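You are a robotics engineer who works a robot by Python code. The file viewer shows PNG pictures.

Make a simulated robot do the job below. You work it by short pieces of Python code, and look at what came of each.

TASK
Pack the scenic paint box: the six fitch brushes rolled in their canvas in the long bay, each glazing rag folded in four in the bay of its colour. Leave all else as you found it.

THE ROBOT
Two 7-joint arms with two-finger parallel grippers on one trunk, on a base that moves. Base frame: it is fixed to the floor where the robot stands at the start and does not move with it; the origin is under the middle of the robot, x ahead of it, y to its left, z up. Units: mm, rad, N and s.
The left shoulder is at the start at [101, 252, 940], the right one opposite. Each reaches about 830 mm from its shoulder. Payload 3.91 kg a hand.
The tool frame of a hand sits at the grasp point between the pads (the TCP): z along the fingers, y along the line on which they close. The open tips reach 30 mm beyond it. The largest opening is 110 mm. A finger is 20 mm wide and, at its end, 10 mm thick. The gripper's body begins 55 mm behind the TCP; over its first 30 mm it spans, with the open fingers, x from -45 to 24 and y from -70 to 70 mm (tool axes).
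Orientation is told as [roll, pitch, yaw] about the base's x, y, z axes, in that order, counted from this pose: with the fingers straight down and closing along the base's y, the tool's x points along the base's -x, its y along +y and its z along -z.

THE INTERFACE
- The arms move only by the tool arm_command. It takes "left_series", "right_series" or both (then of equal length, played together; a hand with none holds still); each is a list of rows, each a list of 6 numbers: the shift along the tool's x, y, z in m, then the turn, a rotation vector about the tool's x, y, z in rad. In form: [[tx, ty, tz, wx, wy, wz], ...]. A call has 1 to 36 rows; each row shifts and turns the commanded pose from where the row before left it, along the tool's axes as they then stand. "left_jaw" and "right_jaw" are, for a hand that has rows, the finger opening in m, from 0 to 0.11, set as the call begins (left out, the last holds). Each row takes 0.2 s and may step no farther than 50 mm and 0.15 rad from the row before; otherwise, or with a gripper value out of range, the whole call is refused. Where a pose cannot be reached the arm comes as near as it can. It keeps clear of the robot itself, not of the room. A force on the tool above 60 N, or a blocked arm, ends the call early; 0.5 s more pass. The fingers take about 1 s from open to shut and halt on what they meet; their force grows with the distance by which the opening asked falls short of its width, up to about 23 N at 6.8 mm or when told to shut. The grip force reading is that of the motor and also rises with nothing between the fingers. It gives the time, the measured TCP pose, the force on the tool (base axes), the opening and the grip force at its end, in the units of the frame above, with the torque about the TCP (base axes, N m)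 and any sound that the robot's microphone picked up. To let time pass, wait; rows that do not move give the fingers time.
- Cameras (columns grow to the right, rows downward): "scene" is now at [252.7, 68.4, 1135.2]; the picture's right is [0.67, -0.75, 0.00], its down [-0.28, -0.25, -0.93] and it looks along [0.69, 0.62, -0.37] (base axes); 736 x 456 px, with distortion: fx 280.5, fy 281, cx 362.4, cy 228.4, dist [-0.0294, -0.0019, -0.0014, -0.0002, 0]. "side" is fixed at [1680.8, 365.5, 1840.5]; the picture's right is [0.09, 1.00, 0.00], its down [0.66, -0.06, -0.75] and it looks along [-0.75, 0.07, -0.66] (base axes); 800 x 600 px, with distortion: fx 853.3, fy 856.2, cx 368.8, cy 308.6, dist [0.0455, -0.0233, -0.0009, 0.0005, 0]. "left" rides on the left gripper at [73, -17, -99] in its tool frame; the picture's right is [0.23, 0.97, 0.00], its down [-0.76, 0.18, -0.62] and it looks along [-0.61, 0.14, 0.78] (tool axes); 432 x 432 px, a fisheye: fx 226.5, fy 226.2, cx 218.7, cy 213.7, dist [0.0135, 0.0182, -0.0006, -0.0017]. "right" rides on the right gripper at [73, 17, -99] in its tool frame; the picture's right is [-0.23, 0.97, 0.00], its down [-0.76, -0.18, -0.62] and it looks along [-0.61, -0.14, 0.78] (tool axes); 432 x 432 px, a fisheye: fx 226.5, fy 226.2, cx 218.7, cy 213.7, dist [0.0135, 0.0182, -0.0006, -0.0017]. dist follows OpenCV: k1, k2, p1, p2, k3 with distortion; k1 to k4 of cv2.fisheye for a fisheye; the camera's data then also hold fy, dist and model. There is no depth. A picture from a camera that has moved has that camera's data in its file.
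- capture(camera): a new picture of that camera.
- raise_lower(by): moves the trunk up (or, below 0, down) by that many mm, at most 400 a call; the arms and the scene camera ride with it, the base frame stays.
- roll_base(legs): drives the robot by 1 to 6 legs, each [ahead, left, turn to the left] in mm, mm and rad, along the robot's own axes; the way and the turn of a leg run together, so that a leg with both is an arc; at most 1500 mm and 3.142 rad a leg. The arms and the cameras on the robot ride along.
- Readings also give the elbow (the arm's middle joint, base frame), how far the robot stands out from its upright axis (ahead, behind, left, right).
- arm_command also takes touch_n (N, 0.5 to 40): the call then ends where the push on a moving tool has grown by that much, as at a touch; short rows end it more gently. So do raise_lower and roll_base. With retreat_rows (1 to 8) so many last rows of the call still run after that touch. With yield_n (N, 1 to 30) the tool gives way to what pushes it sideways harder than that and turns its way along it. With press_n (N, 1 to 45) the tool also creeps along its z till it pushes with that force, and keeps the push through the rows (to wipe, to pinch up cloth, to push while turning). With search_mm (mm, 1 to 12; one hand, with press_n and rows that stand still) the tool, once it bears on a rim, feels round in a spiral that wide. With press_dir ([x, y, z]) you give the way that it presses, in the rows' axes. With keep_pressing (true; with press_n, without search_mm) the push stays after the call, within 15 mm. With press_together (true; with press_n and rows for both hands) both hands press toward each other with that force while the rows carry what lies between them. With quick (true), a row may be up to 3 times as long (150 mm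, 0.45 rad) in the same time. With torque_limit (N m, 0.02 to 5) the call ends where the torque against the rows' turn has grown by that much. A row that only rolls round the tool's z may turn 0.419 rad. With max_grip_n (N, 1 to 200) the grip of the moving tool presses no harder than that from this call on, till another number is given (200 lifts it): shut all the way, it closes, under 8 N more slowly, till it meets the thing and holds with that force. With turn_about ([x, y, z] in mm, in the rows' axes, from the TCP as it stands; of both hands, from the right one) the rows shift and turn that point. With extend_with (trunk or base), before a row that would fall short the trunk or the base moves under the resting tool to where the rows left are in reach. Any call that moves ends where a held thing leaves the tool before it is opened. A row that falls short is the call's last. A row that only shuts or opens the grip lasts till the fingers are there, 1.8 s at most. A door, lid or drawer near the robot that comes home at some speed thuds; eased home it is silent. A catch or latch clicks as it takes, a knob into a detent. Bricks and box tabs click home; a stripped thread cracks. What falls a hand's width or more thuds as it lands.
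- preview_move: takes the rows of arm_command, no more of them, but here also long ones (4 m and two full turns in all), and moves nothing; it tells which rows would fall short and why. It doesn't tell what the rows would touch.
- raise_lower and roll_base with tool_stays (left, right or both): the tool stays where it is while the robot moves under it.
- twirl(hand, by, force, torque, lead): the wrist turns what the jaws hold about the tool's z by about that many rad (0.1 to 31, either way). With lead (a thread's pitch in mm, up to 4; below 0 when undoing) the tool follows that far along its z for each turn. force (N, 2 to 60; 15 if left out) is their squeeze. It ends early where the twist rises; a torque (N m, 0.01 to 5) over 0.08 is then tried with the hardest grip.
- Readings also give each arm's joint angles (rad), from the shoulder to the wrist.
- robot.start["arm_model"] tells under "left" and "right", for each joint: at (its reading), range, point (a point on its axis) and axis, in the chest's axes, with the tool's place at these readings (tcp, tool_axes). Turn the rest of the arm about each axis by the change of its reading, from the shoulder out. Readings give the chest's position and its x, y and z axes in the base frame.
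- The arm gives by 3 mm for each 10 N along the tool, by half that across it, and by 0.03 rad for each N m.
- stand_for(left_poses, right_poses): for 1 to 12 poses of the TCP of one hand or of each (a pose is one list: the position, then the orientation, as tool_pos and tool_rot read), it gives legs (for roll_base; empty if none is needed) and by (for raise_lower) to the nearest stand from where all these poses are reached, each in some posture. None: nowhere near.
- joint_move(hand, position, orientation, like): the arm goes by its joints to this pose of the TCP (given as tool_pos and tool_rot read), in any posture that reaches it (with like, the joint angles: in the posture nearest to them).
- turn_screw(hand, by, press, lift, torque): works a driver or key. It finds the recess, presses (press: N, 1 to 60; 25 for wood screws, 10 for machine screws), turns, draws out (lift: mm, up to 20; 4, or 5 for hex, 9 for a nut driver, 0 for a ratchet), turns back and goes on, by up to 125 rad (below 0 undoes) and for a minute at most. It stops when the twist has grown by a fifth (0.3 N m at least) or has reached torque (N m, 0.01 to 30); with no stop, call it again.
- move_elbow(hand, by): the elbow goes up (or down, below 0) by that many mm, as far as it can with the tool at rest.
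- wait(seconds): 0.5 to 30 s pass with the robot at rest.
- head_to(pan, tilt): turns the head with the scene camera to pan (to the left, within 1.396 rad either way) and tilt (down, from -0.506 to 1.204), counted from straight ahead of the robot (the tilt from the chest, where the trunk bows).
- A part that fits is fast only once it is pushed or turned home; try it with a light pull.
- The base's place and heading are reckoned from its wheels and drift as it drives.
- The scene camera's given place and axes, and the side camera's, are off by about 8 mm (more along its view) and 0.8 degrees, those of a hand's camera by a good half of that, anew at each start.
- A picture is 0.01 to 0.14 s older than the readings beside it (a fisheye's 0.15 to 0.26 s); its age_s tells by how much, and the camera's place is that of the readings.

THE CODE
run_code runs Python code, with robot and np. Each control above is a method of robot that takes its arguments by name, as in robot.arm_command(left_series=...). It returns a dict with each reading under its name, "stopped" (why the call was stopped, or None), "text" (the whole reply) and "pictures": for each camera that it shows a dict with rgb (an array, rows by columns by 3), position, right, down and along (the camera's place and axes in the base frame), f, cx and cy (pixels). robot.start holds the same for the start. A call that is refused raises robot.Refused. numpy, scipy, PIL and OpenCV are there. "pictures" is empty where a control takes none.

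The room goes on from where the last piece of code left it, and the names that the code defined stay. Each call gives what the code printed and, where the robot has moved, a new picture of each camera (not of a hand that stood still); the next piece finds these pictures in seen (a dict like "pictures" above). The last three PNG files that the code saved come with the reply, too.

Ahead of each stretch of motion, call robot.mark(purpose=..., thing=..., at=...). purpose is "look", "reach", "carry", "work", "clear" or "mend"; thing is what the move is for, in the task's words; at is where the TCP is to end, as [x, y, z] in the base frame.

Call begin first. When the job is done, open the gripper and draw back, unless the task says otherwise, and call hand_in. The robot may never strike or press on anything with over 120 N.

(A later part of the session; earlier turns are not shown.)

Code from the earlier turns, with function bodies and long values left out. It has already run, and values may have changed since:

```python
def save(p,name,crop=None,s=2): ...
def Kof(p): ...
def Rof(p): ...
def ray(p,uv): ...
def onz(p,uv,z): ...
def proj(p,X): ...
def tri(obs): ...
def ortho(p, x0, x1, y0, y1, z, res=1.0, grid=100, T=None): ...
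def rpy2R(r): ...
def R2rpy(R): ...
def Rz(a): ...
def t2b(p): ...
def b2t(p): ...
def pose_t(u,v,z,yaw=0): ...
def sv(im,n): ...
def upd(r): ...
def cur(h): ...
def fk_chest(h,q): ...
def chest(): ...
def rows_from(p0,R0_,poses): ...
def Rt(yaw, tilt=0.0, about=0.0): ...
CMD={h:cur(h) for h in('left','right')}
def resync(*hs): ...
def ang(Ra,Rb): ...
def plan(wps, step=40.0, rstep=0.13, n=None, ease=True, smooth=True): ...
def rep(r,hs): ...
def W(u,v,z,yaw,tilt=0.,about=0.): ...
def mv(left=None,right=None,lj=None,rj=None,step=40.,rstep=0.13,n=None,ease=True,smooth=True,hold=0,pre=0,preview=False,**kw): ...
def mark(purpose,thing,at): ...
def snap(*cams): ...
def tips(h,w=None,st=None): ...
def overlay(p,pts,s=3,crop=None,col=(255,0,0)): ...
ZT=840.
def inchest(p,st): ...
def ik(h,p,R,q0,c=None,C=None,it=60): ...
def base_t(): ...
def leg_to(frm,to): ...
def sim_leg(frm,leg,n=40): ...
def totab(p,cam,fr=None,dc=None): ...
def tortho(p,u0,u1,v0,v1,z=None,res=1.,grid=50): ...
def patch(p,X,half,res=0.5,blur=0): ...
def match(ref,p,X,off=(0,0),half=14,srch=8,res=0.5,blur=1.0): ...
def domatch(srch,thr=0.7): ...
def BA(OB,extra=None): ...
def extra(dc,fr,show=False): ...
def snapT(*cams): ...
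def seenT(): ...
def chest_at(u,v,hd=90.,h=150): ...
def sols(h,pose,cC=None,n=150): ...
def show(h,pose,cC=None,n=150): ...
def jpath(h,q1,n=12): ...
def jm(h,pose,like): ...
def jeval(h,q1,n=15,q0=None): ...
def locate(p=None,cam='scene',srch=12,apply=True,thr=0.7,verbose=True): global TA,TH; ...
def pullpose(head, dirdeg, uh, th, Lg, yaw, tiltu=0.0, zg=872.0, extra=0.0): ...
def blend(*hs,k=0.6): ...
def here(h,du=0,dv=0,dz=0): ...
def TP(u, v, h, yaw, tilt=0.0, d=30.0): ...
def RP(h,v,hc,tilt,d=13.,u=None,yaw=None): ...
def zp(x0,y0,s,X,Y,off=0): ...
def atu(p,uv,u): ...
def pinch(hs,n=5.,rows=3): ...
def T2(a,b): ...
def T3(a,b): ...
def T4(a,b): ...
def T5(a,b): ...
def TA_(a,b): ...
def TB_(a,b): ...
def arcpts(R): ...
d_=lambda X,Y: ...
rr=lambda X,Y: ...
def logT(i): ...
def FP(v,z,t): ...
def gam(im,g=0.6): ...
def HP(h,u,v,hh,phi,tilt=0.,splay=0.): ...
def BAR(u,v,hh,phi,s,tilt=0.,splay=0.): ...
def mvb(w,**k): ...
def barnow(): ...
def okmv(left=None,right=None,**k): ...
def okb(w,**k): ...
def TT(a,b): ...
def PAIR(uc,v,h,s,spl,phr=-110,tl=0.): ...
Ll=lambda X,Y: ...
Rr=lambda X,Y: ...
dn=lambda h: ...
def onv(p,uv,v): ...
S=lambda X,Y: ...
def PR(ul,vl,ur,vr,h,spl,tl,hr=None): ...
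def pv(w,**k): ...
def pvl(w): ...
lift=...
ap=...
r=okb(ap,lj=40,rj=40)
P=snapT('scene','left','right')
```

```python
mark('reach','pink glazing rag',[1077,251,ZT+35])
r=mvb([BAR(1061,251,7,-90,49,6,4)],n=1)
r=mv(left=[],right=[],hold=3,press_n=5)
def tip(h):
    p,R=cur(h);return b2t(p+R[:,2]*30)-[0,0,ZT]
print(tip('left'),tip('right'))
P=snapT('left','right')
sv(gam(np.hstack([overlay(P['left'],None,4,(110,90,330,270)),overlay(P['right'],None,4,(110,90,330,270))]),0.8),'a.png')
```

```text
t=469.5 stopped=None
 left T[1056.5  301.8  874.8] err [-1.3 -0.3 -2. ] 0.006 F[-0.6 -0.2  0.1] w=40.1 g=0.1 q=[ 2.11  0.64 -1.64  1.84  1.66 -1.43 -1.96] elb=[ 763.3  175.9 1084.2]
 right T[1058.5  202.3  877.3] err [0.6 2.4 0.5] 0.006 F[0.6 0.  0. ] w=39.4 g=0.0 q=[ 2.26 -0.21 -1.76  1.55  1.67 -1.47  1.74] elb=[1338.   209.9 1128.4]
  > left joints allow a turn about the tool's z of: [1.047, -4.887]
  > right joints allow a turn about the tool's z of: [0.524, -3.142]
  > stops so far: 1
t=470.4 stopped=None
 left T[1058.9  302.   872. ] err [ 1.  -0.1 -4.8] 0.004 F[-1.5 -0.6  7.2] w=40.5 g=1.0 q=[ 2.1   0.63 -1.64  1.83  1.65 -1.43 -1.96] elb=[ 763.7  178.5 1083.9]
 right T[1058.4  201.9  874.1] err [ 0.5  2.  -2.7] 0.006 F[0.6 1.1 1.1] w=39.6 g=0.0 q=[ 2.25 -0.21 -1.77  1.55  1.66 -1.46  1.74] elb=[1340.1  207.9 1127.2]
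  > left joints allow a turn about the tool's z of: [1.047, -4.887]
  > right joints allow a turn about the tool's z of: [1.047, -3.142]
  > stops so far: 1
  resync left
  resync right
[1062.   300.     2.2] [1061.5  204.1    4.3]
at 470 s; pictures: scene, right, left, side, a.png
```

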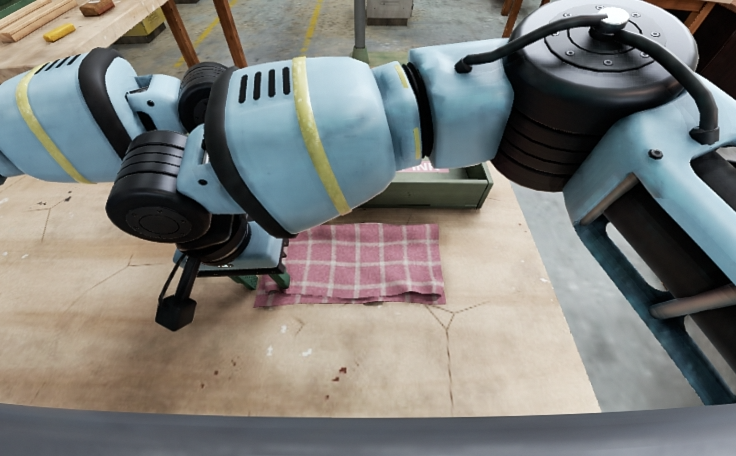

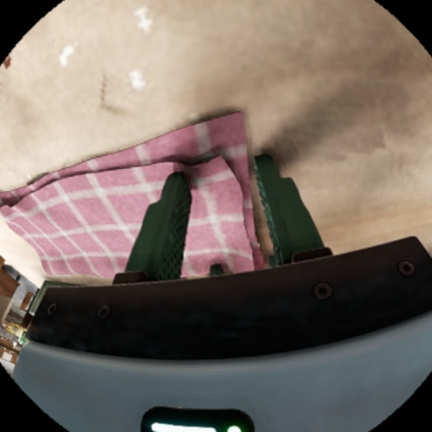

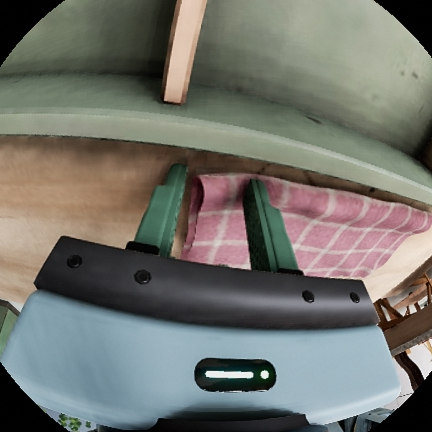

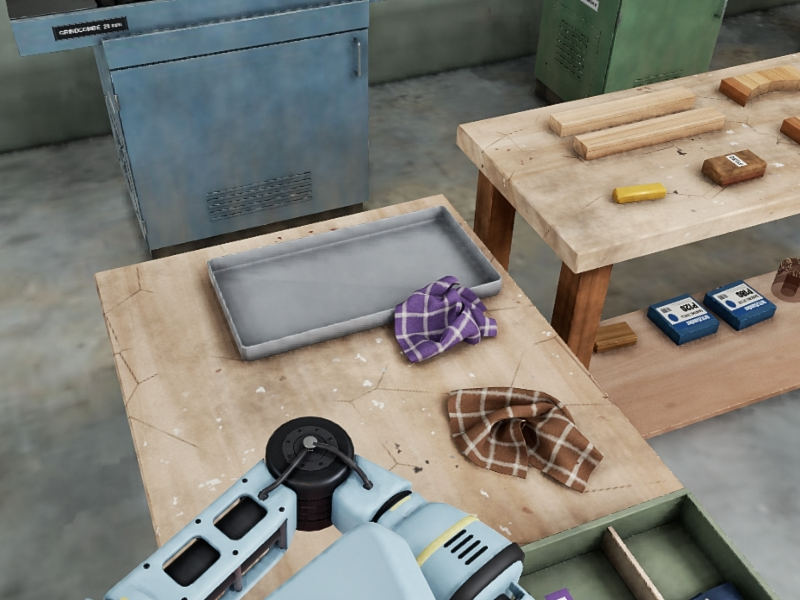

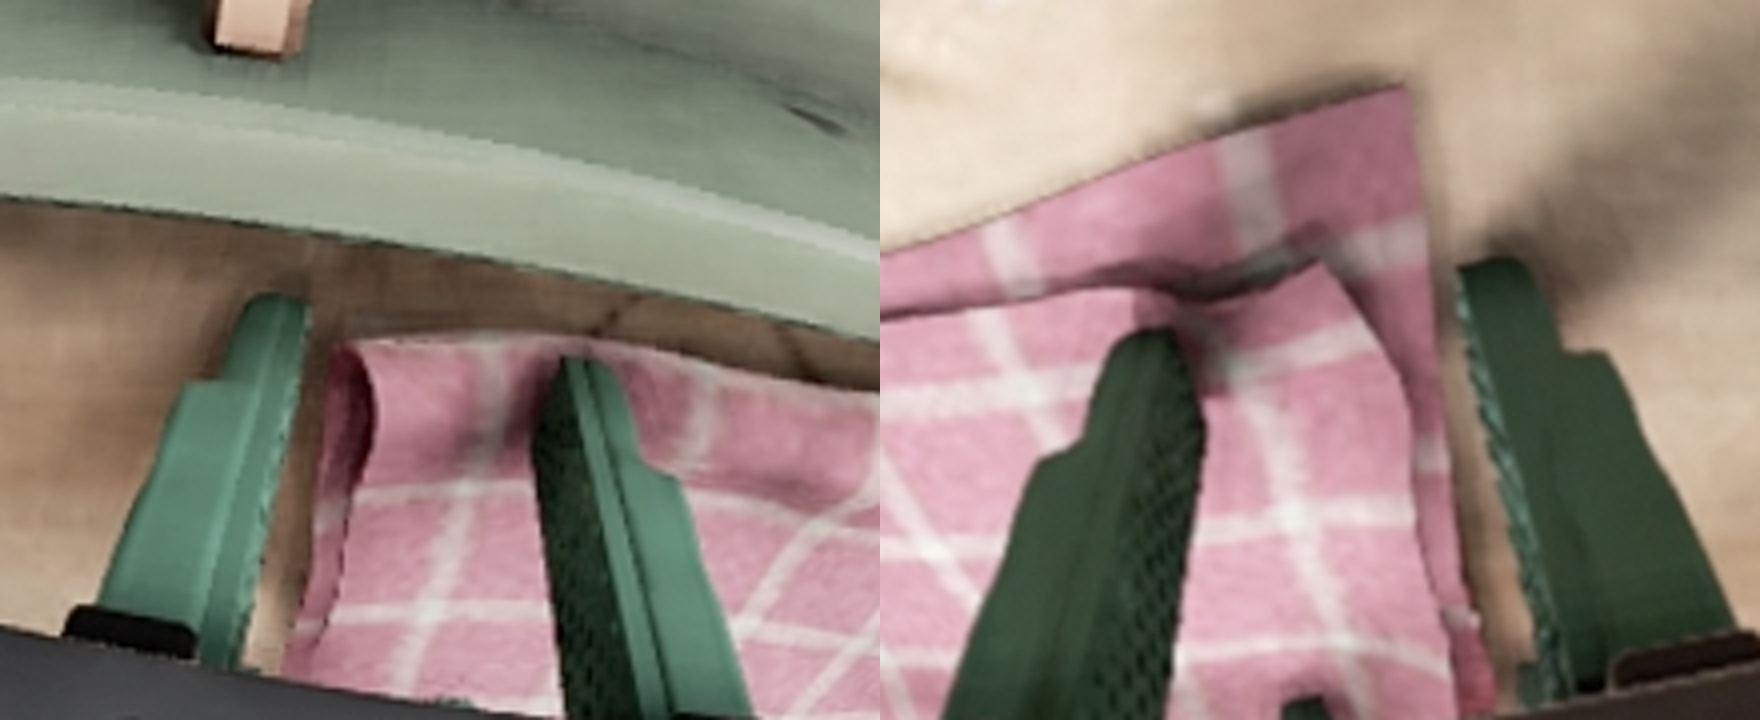

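```python
r=mv(left=[HP('left',1079,300,2.2,-90,11,4)],right=[HP('right',1074,203,3.0,-90,11,4)],n=1,hold=3,press_n=5,lj=0,rj=0)
print(tip('left'),tip('right'))
P=snapT('left','right','scene')
sv(gam(np.hstack([overlay(P['left'],None,5,(130,100,310,250)),overlay(P['right'],None,5,(130,100,310,250))]),0.8),'a.png')
```

```text
t=471.5 stopped=None
 left T[1072.9  301.2  877.3] err [-0.4 -0.9  5.7] 0.008 F[ 0.9 -0.9  6.8] w=4.4 g=22.6 q=[ 2.07  0.64 -1.6   1.84  1.67 -1.37 -1.97] elb=[ 761.1  173.1 1078.8]
 right T[1068.9  201.6  875.1] err [0.6 0.7 2.7] 0.005 F[-0.7  2.3  6.6] w=3.1 g=23.3 q=[ 2.26 -0.24 -1.78  1.52  1.7  -1.54  1.73] elb=[1331.6  207.8 1125.4]
  > left joints allow a turn about the tool's z of: [1.047, -5.411]
  > right joints allow a turn about the tool's z of: [0.175, -4.712]
  > stops so far: 1
  resync left
  resync right
[1078.8  299.1    8. ] [1074.7  203.8    5.8]
at 471 s; pictures: scene, right, left, side, a.png
```

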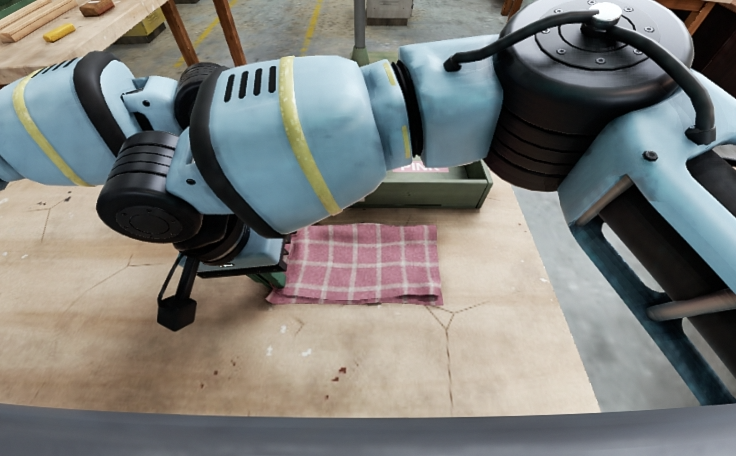

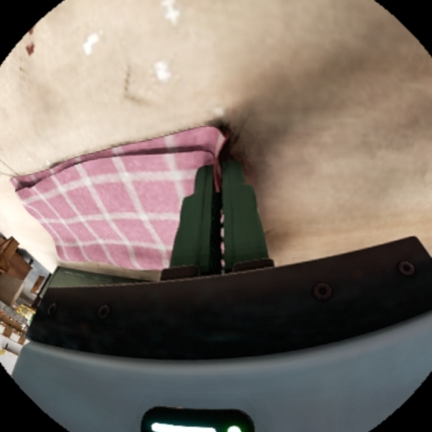

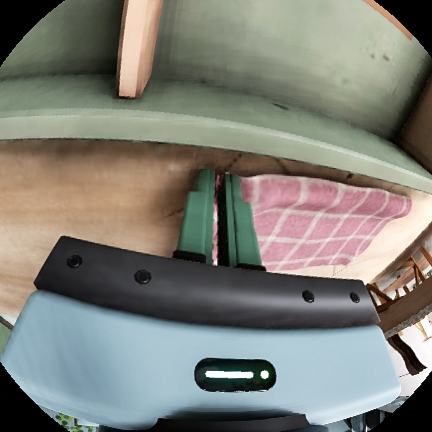

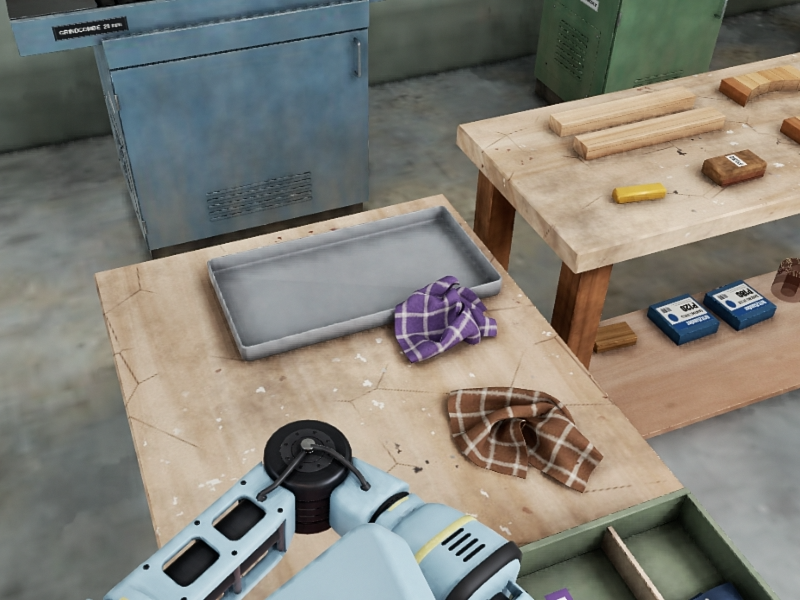

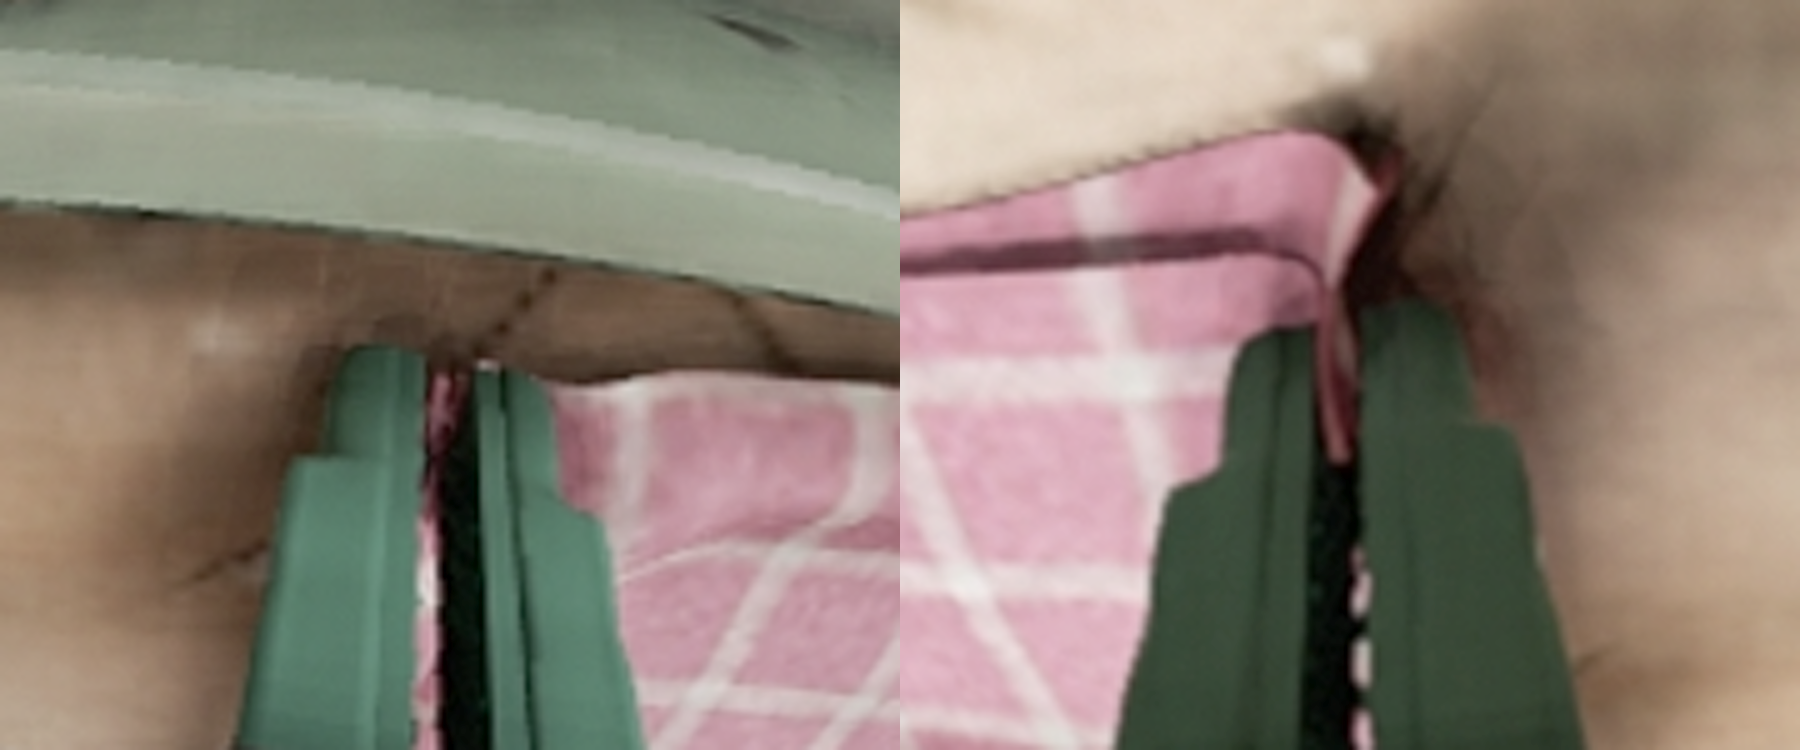

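```python
mark('carry','pink glazing rag',[1130,252,ZT+160])
r=okb([BAR(1080,251.5,45,-90,48,11,4),BAR(1125,252,135,-90,48.5,10,5)],step=30)
P=snapT('left','right','scene')
sv(gam(np.hstack([overlay(P['left'],None,2),overlay(P['right'],None,2)]),0.8),'a.png');sv(gam(overlay(P['scene'],None,3,(180,120,520,360)),0.8),'b.png')
```

```text
6 rows: every row is in reach
t=473.1 stopped=None
 left T[1116.8  302.3 1002.6] err [-3.  -0.8 -1.8] 0.007 F[ 0.5 -4.4  0.2] w=4.2 g=23.5 q=[ 2.27  0.48 -1.49  1.71  1.88 -1.58 -1.9 ] elb=[ 809.1  194.5 1142.4]
 right T[1121.   201.9 1004.1] err [ 1.1  1.  -0.3] 0.006 F[-0.8  3.5  0.4] w=3.0 g=23.3 q=[ 2.45 -0.04 -1.58  1.69  1.86 -1.69  1.71] elb=[1394.6  205.9 1200.6]
  > left joints allow a turn about the tool's z of: [1.047, -5.411]
  > right joints allow a turn about the tool's z of: [1.396, -4.712]
  > stops so far: 1
at 473 s; pictures: scene, right, left, side, a.png, b.png
```

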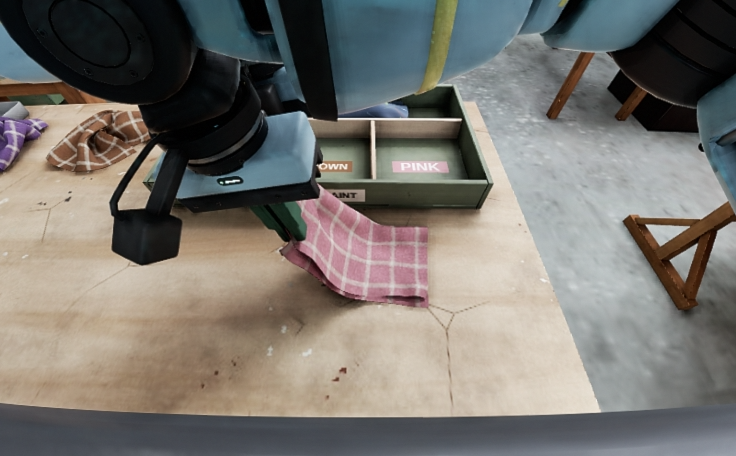

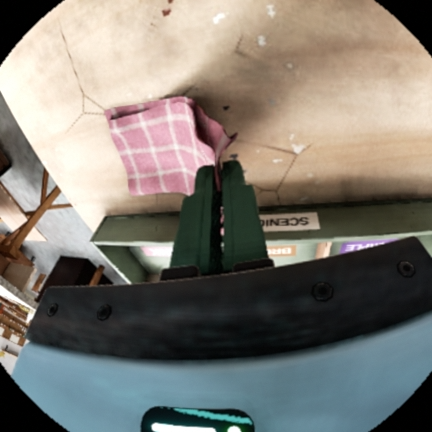

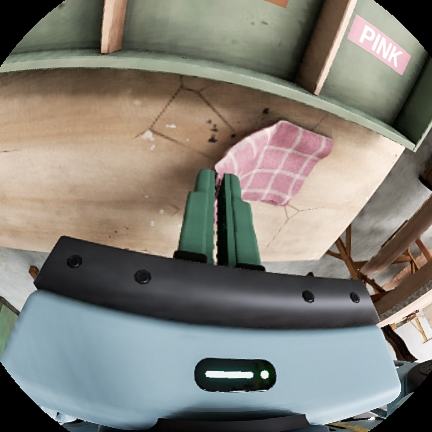

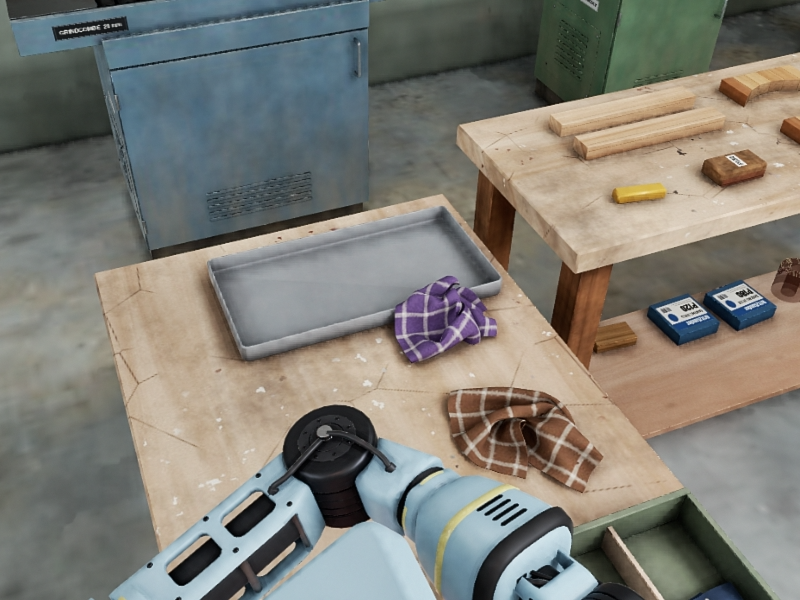

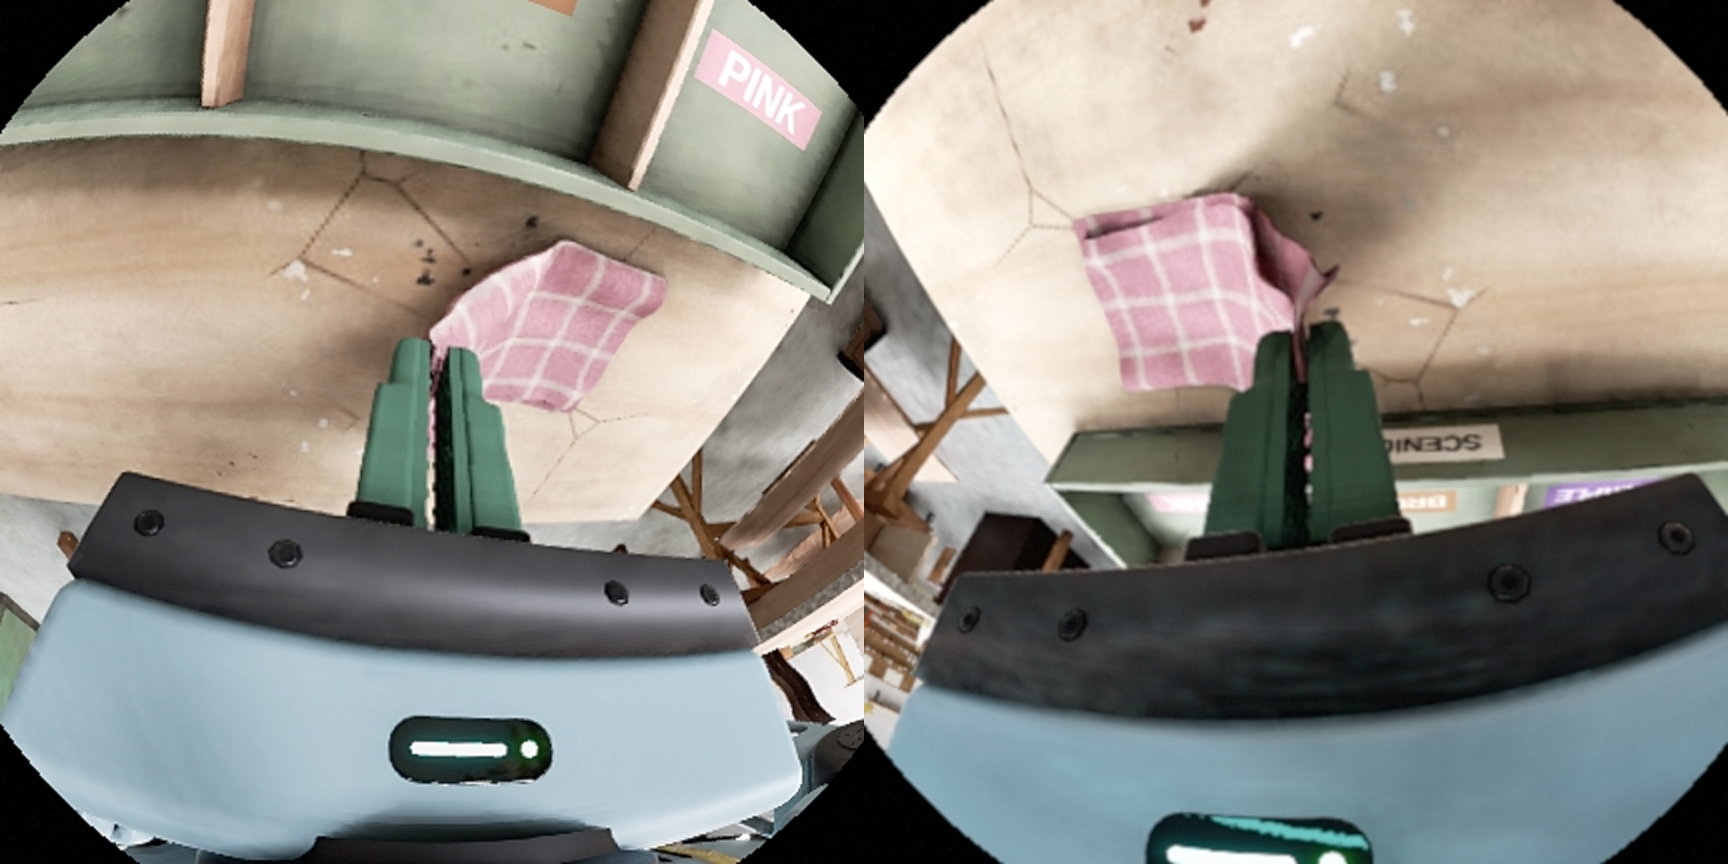

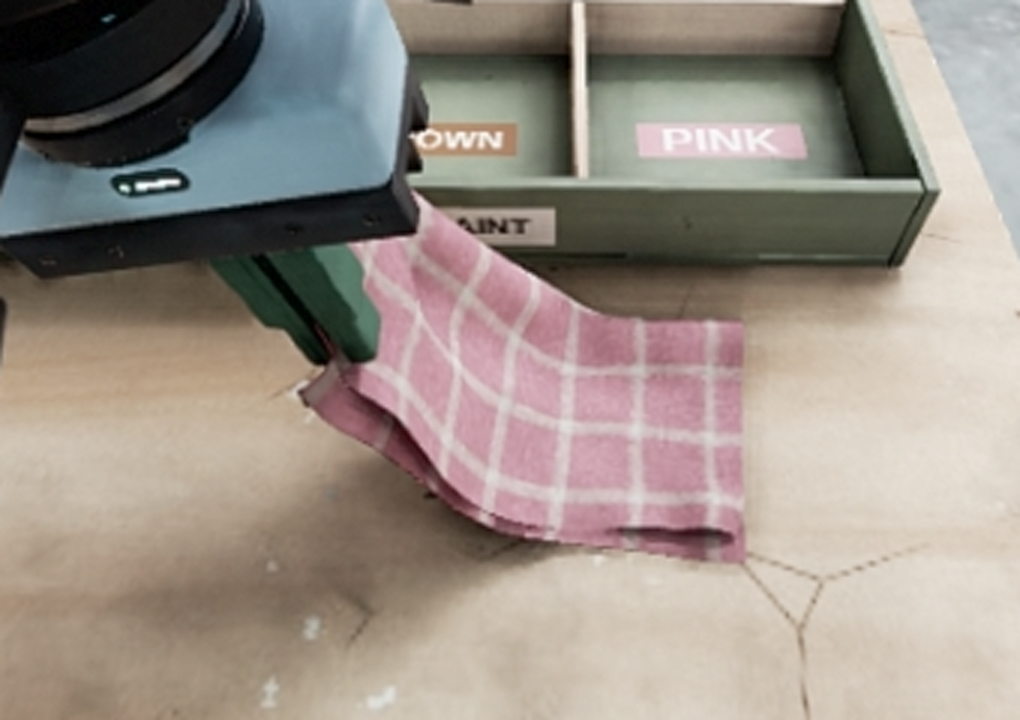

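```python
mark('carry','pink glazing rag',[1296,385,ZT+330])
w=[BAR(1200,262,215,-86,47.5,10,5),BAR(1255,290,280,-55,47.5,16,5),BAR(1288,335,325,-18,47.5,25,5),BAR(1296,385,322,0,47.5,30,5),BAR(1296,388,285,0,47.5,30,5)]
r=okb(w,step=30,rstep=0.1,hold=2)
P=snapT('left','right','scene')
sv(gam(np.hstack([overlay(P['left'],None,2),overlay(P['right'],None,2)]),0.8),'a.png');sv(gam(overlay(P['scene'],None,3,(280,0,600,260)),0.8),'b.png')
```

```text
22 rows: right hand would fall short: row 12, 13 (row 12: the arm would meet the robot's body; short by 12.0 mm and 0.087 rad; another posture of the arm reaches the last pose; with extend_with the robot looks for a place from which the rows are in reach)
NOT RUN
at 473 s; pictures: scene, side, a.png, b.png
```

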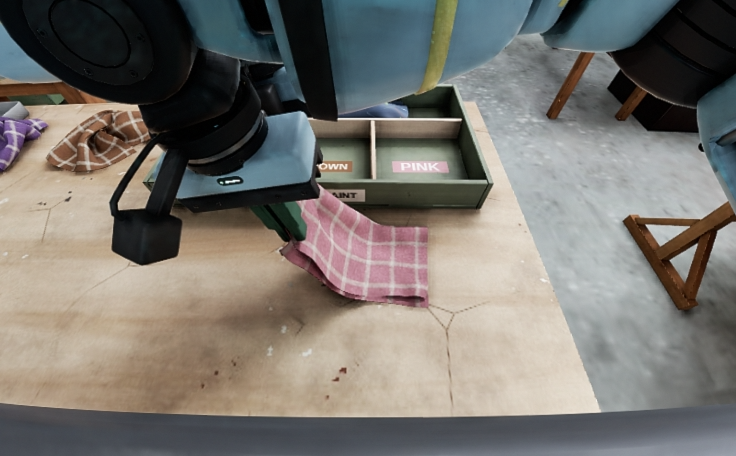

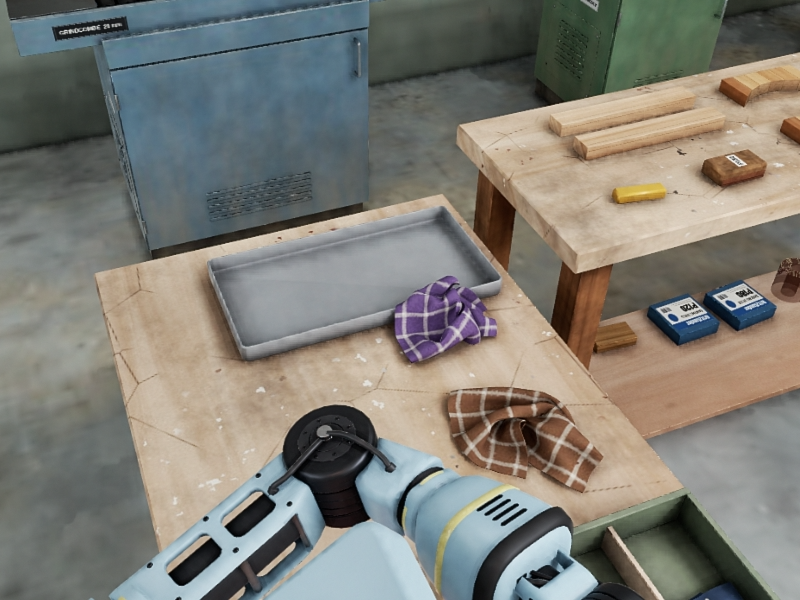

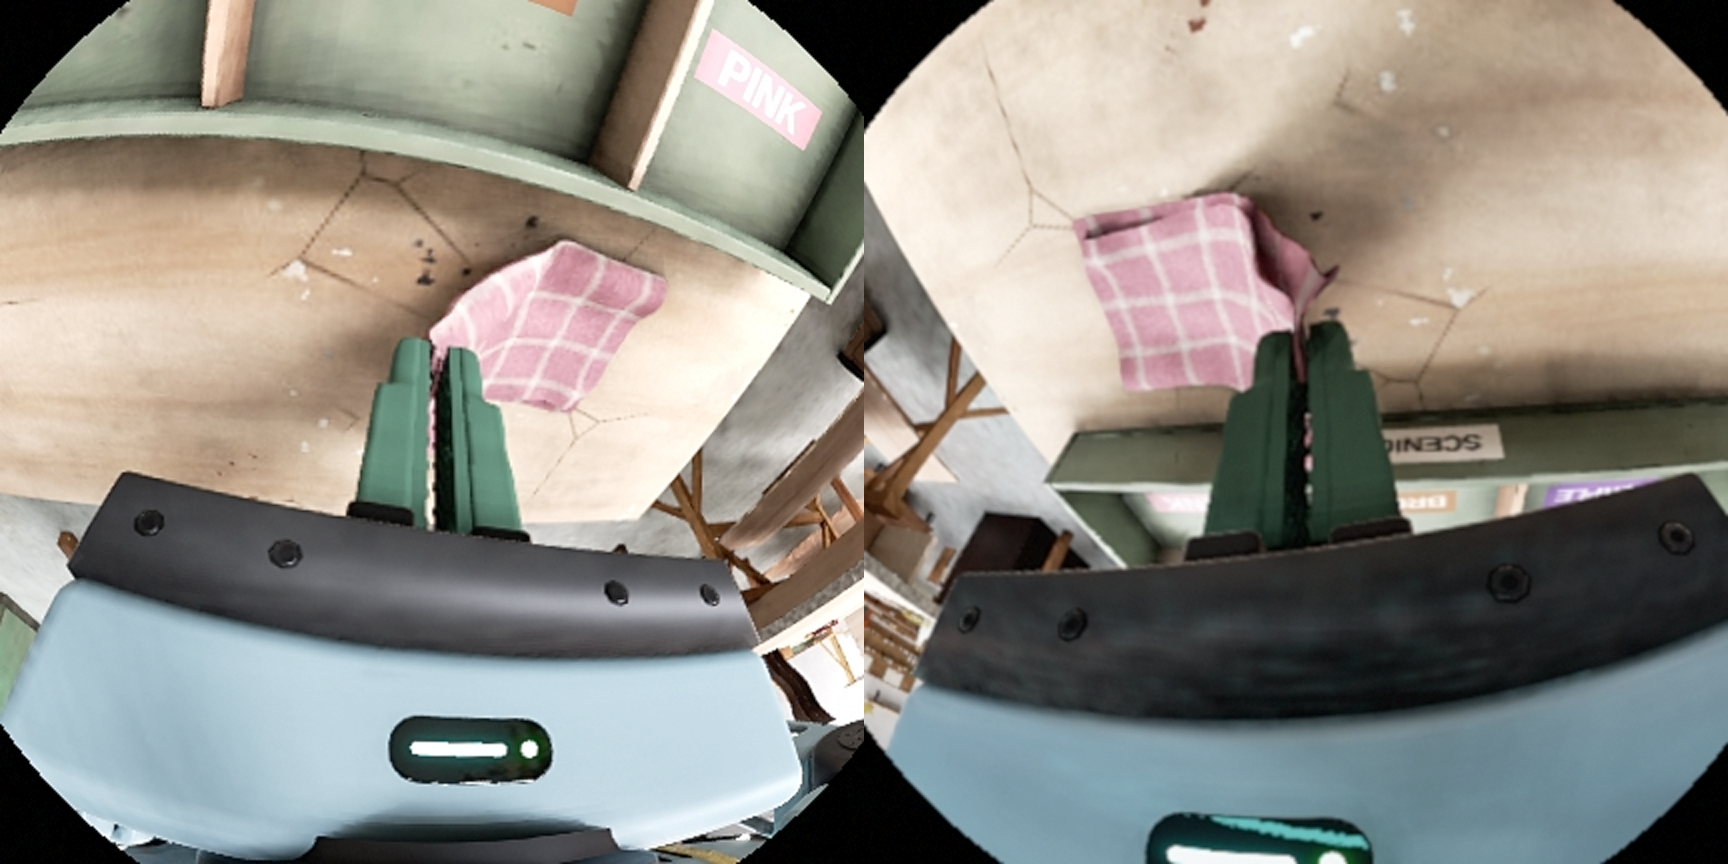

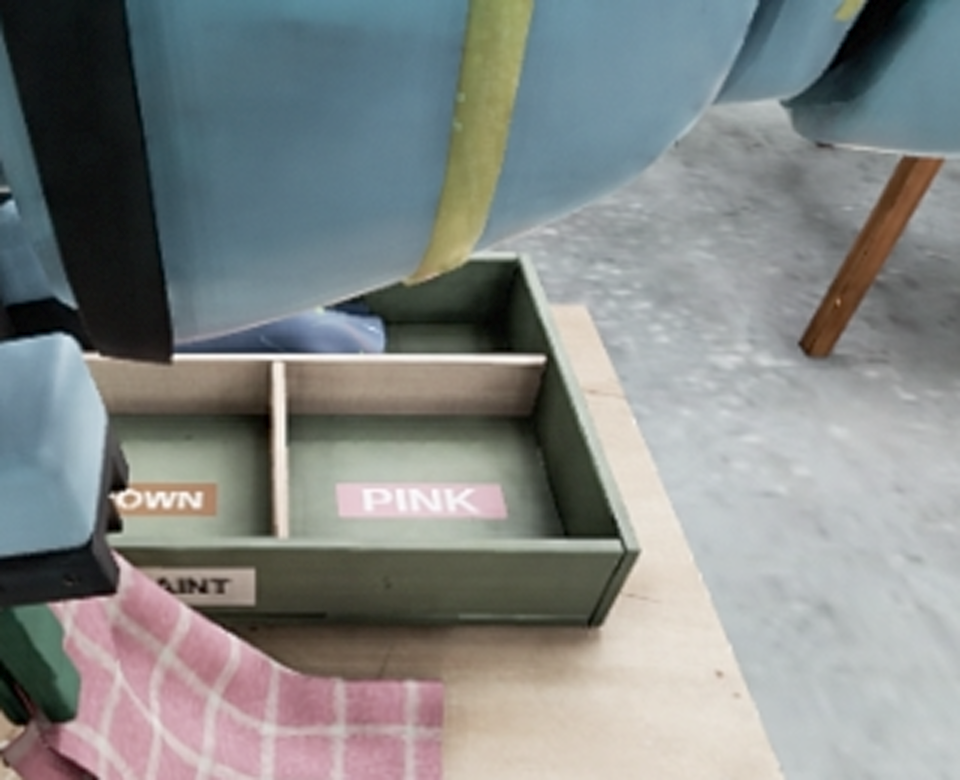

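```python
w=[BAR(1200,266,212,-86,47.5,6,5),BAR(1262,300,278,-58,47.5,4,5),BAR(1292,345,322,-20,47.5,14,5),BAR(1296,385,322,0,47.5,25,5),BAR(1296,388,285,0,47.5,28,5)]
r=okb(w,step=30,rstep=0.1,hold=2)
P=snapT('left','right','scene')
sv(gam(np.hstack([overlay(P['left'],None,2),overlay(P['right'],None,2)]),0.8),'a.png');sv(gam(overlay(P['scene'],None,3,(280,0,600,260)),0.8),'b.png')
```

```text
22 rows: every row is in reach
t=478.1 stopped=None
 left T[1244.8  376.6 1148.9] err [-1.1  2.7 -2.5] 0.004 F[ 2.8 -0.   0.4] w=4.1 g=22.9 q=[ 2.68  0.06 -1.63  1.32  1.69 -1.46 -0.32] elb=[ 946.6  172.1 1263.7]
 right T[1346.2  376.1 1148.5] err [ 0.1  2.2 -2.9] 0.009 F[-3.3 -0.6  0.4] w=3.0 g=23.0 q=[ 2.48  0.64 -1.37  1.72  1.55 -1.64 -0.5 ] elb=[1616.3  156.  1197.8]
  > left joints allow a turn about the tool's z of: [2.618, -3.316]
  > right joints allow a turn about the tool's z of: [3.491, -2.443]
  > stops so far: 1
at 478 s; pictures: scene, right, left, side, a.png, b.png
```

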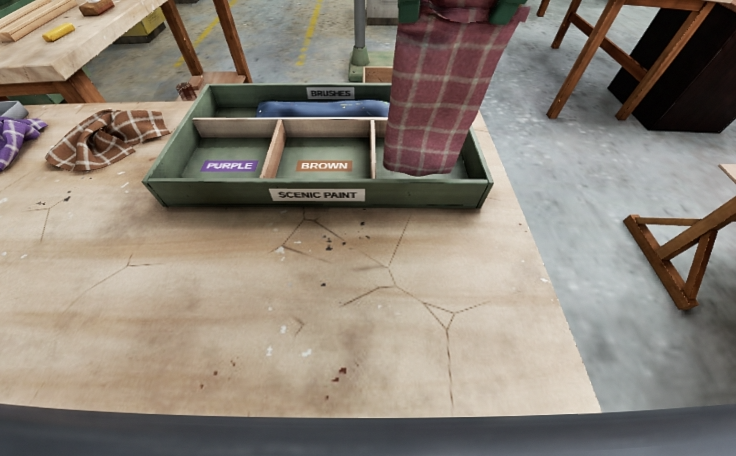

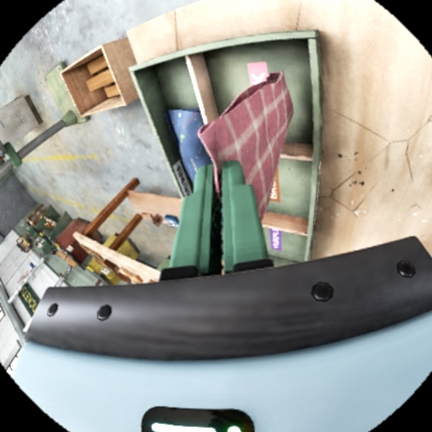

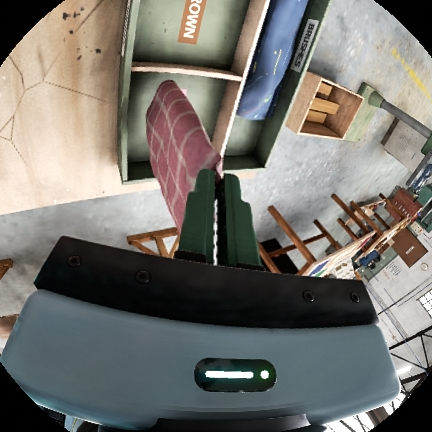

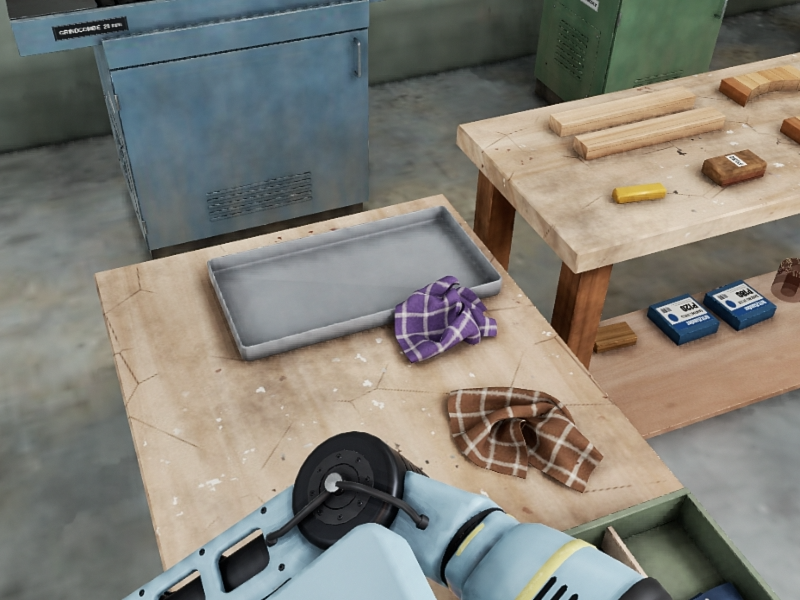

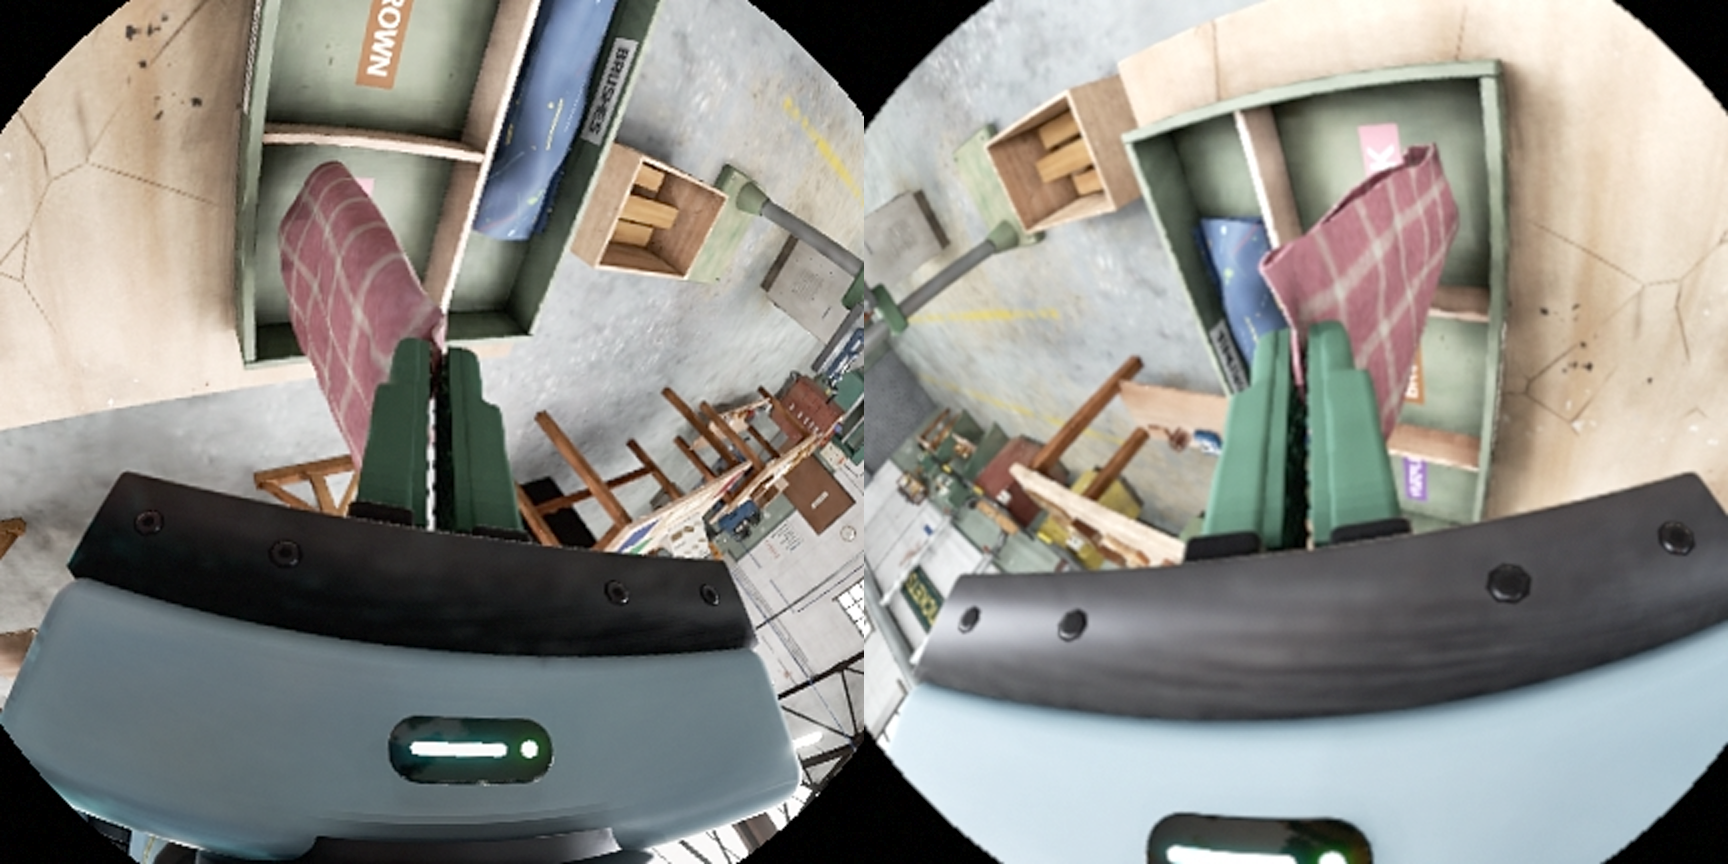

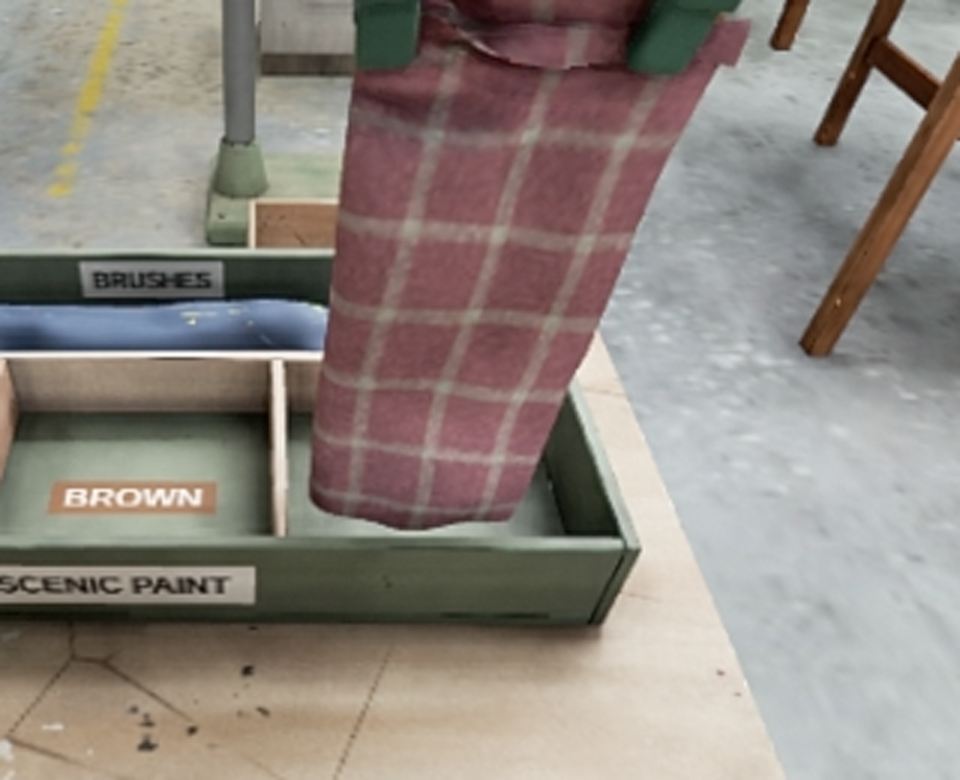

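```python
P=snapT('left','right','scene')
sv(gam(overlay(P['scene'],None,6,(370,90,510,200)),0.7),'a.png');sv(gam(overlay(P['left'],None,6,(115,50,245,200)),0.7),'b.png');sv(gam(overlay(P['right'],None,6,(185,40,335,190)),0.8),'c.png')
print(tip('left'),tip('right'))
```

```text
[1247.4  390.6  282.5] [1343.4  390.   282. ]
at 480 s; pictures: a.png, b.png, c.png
```

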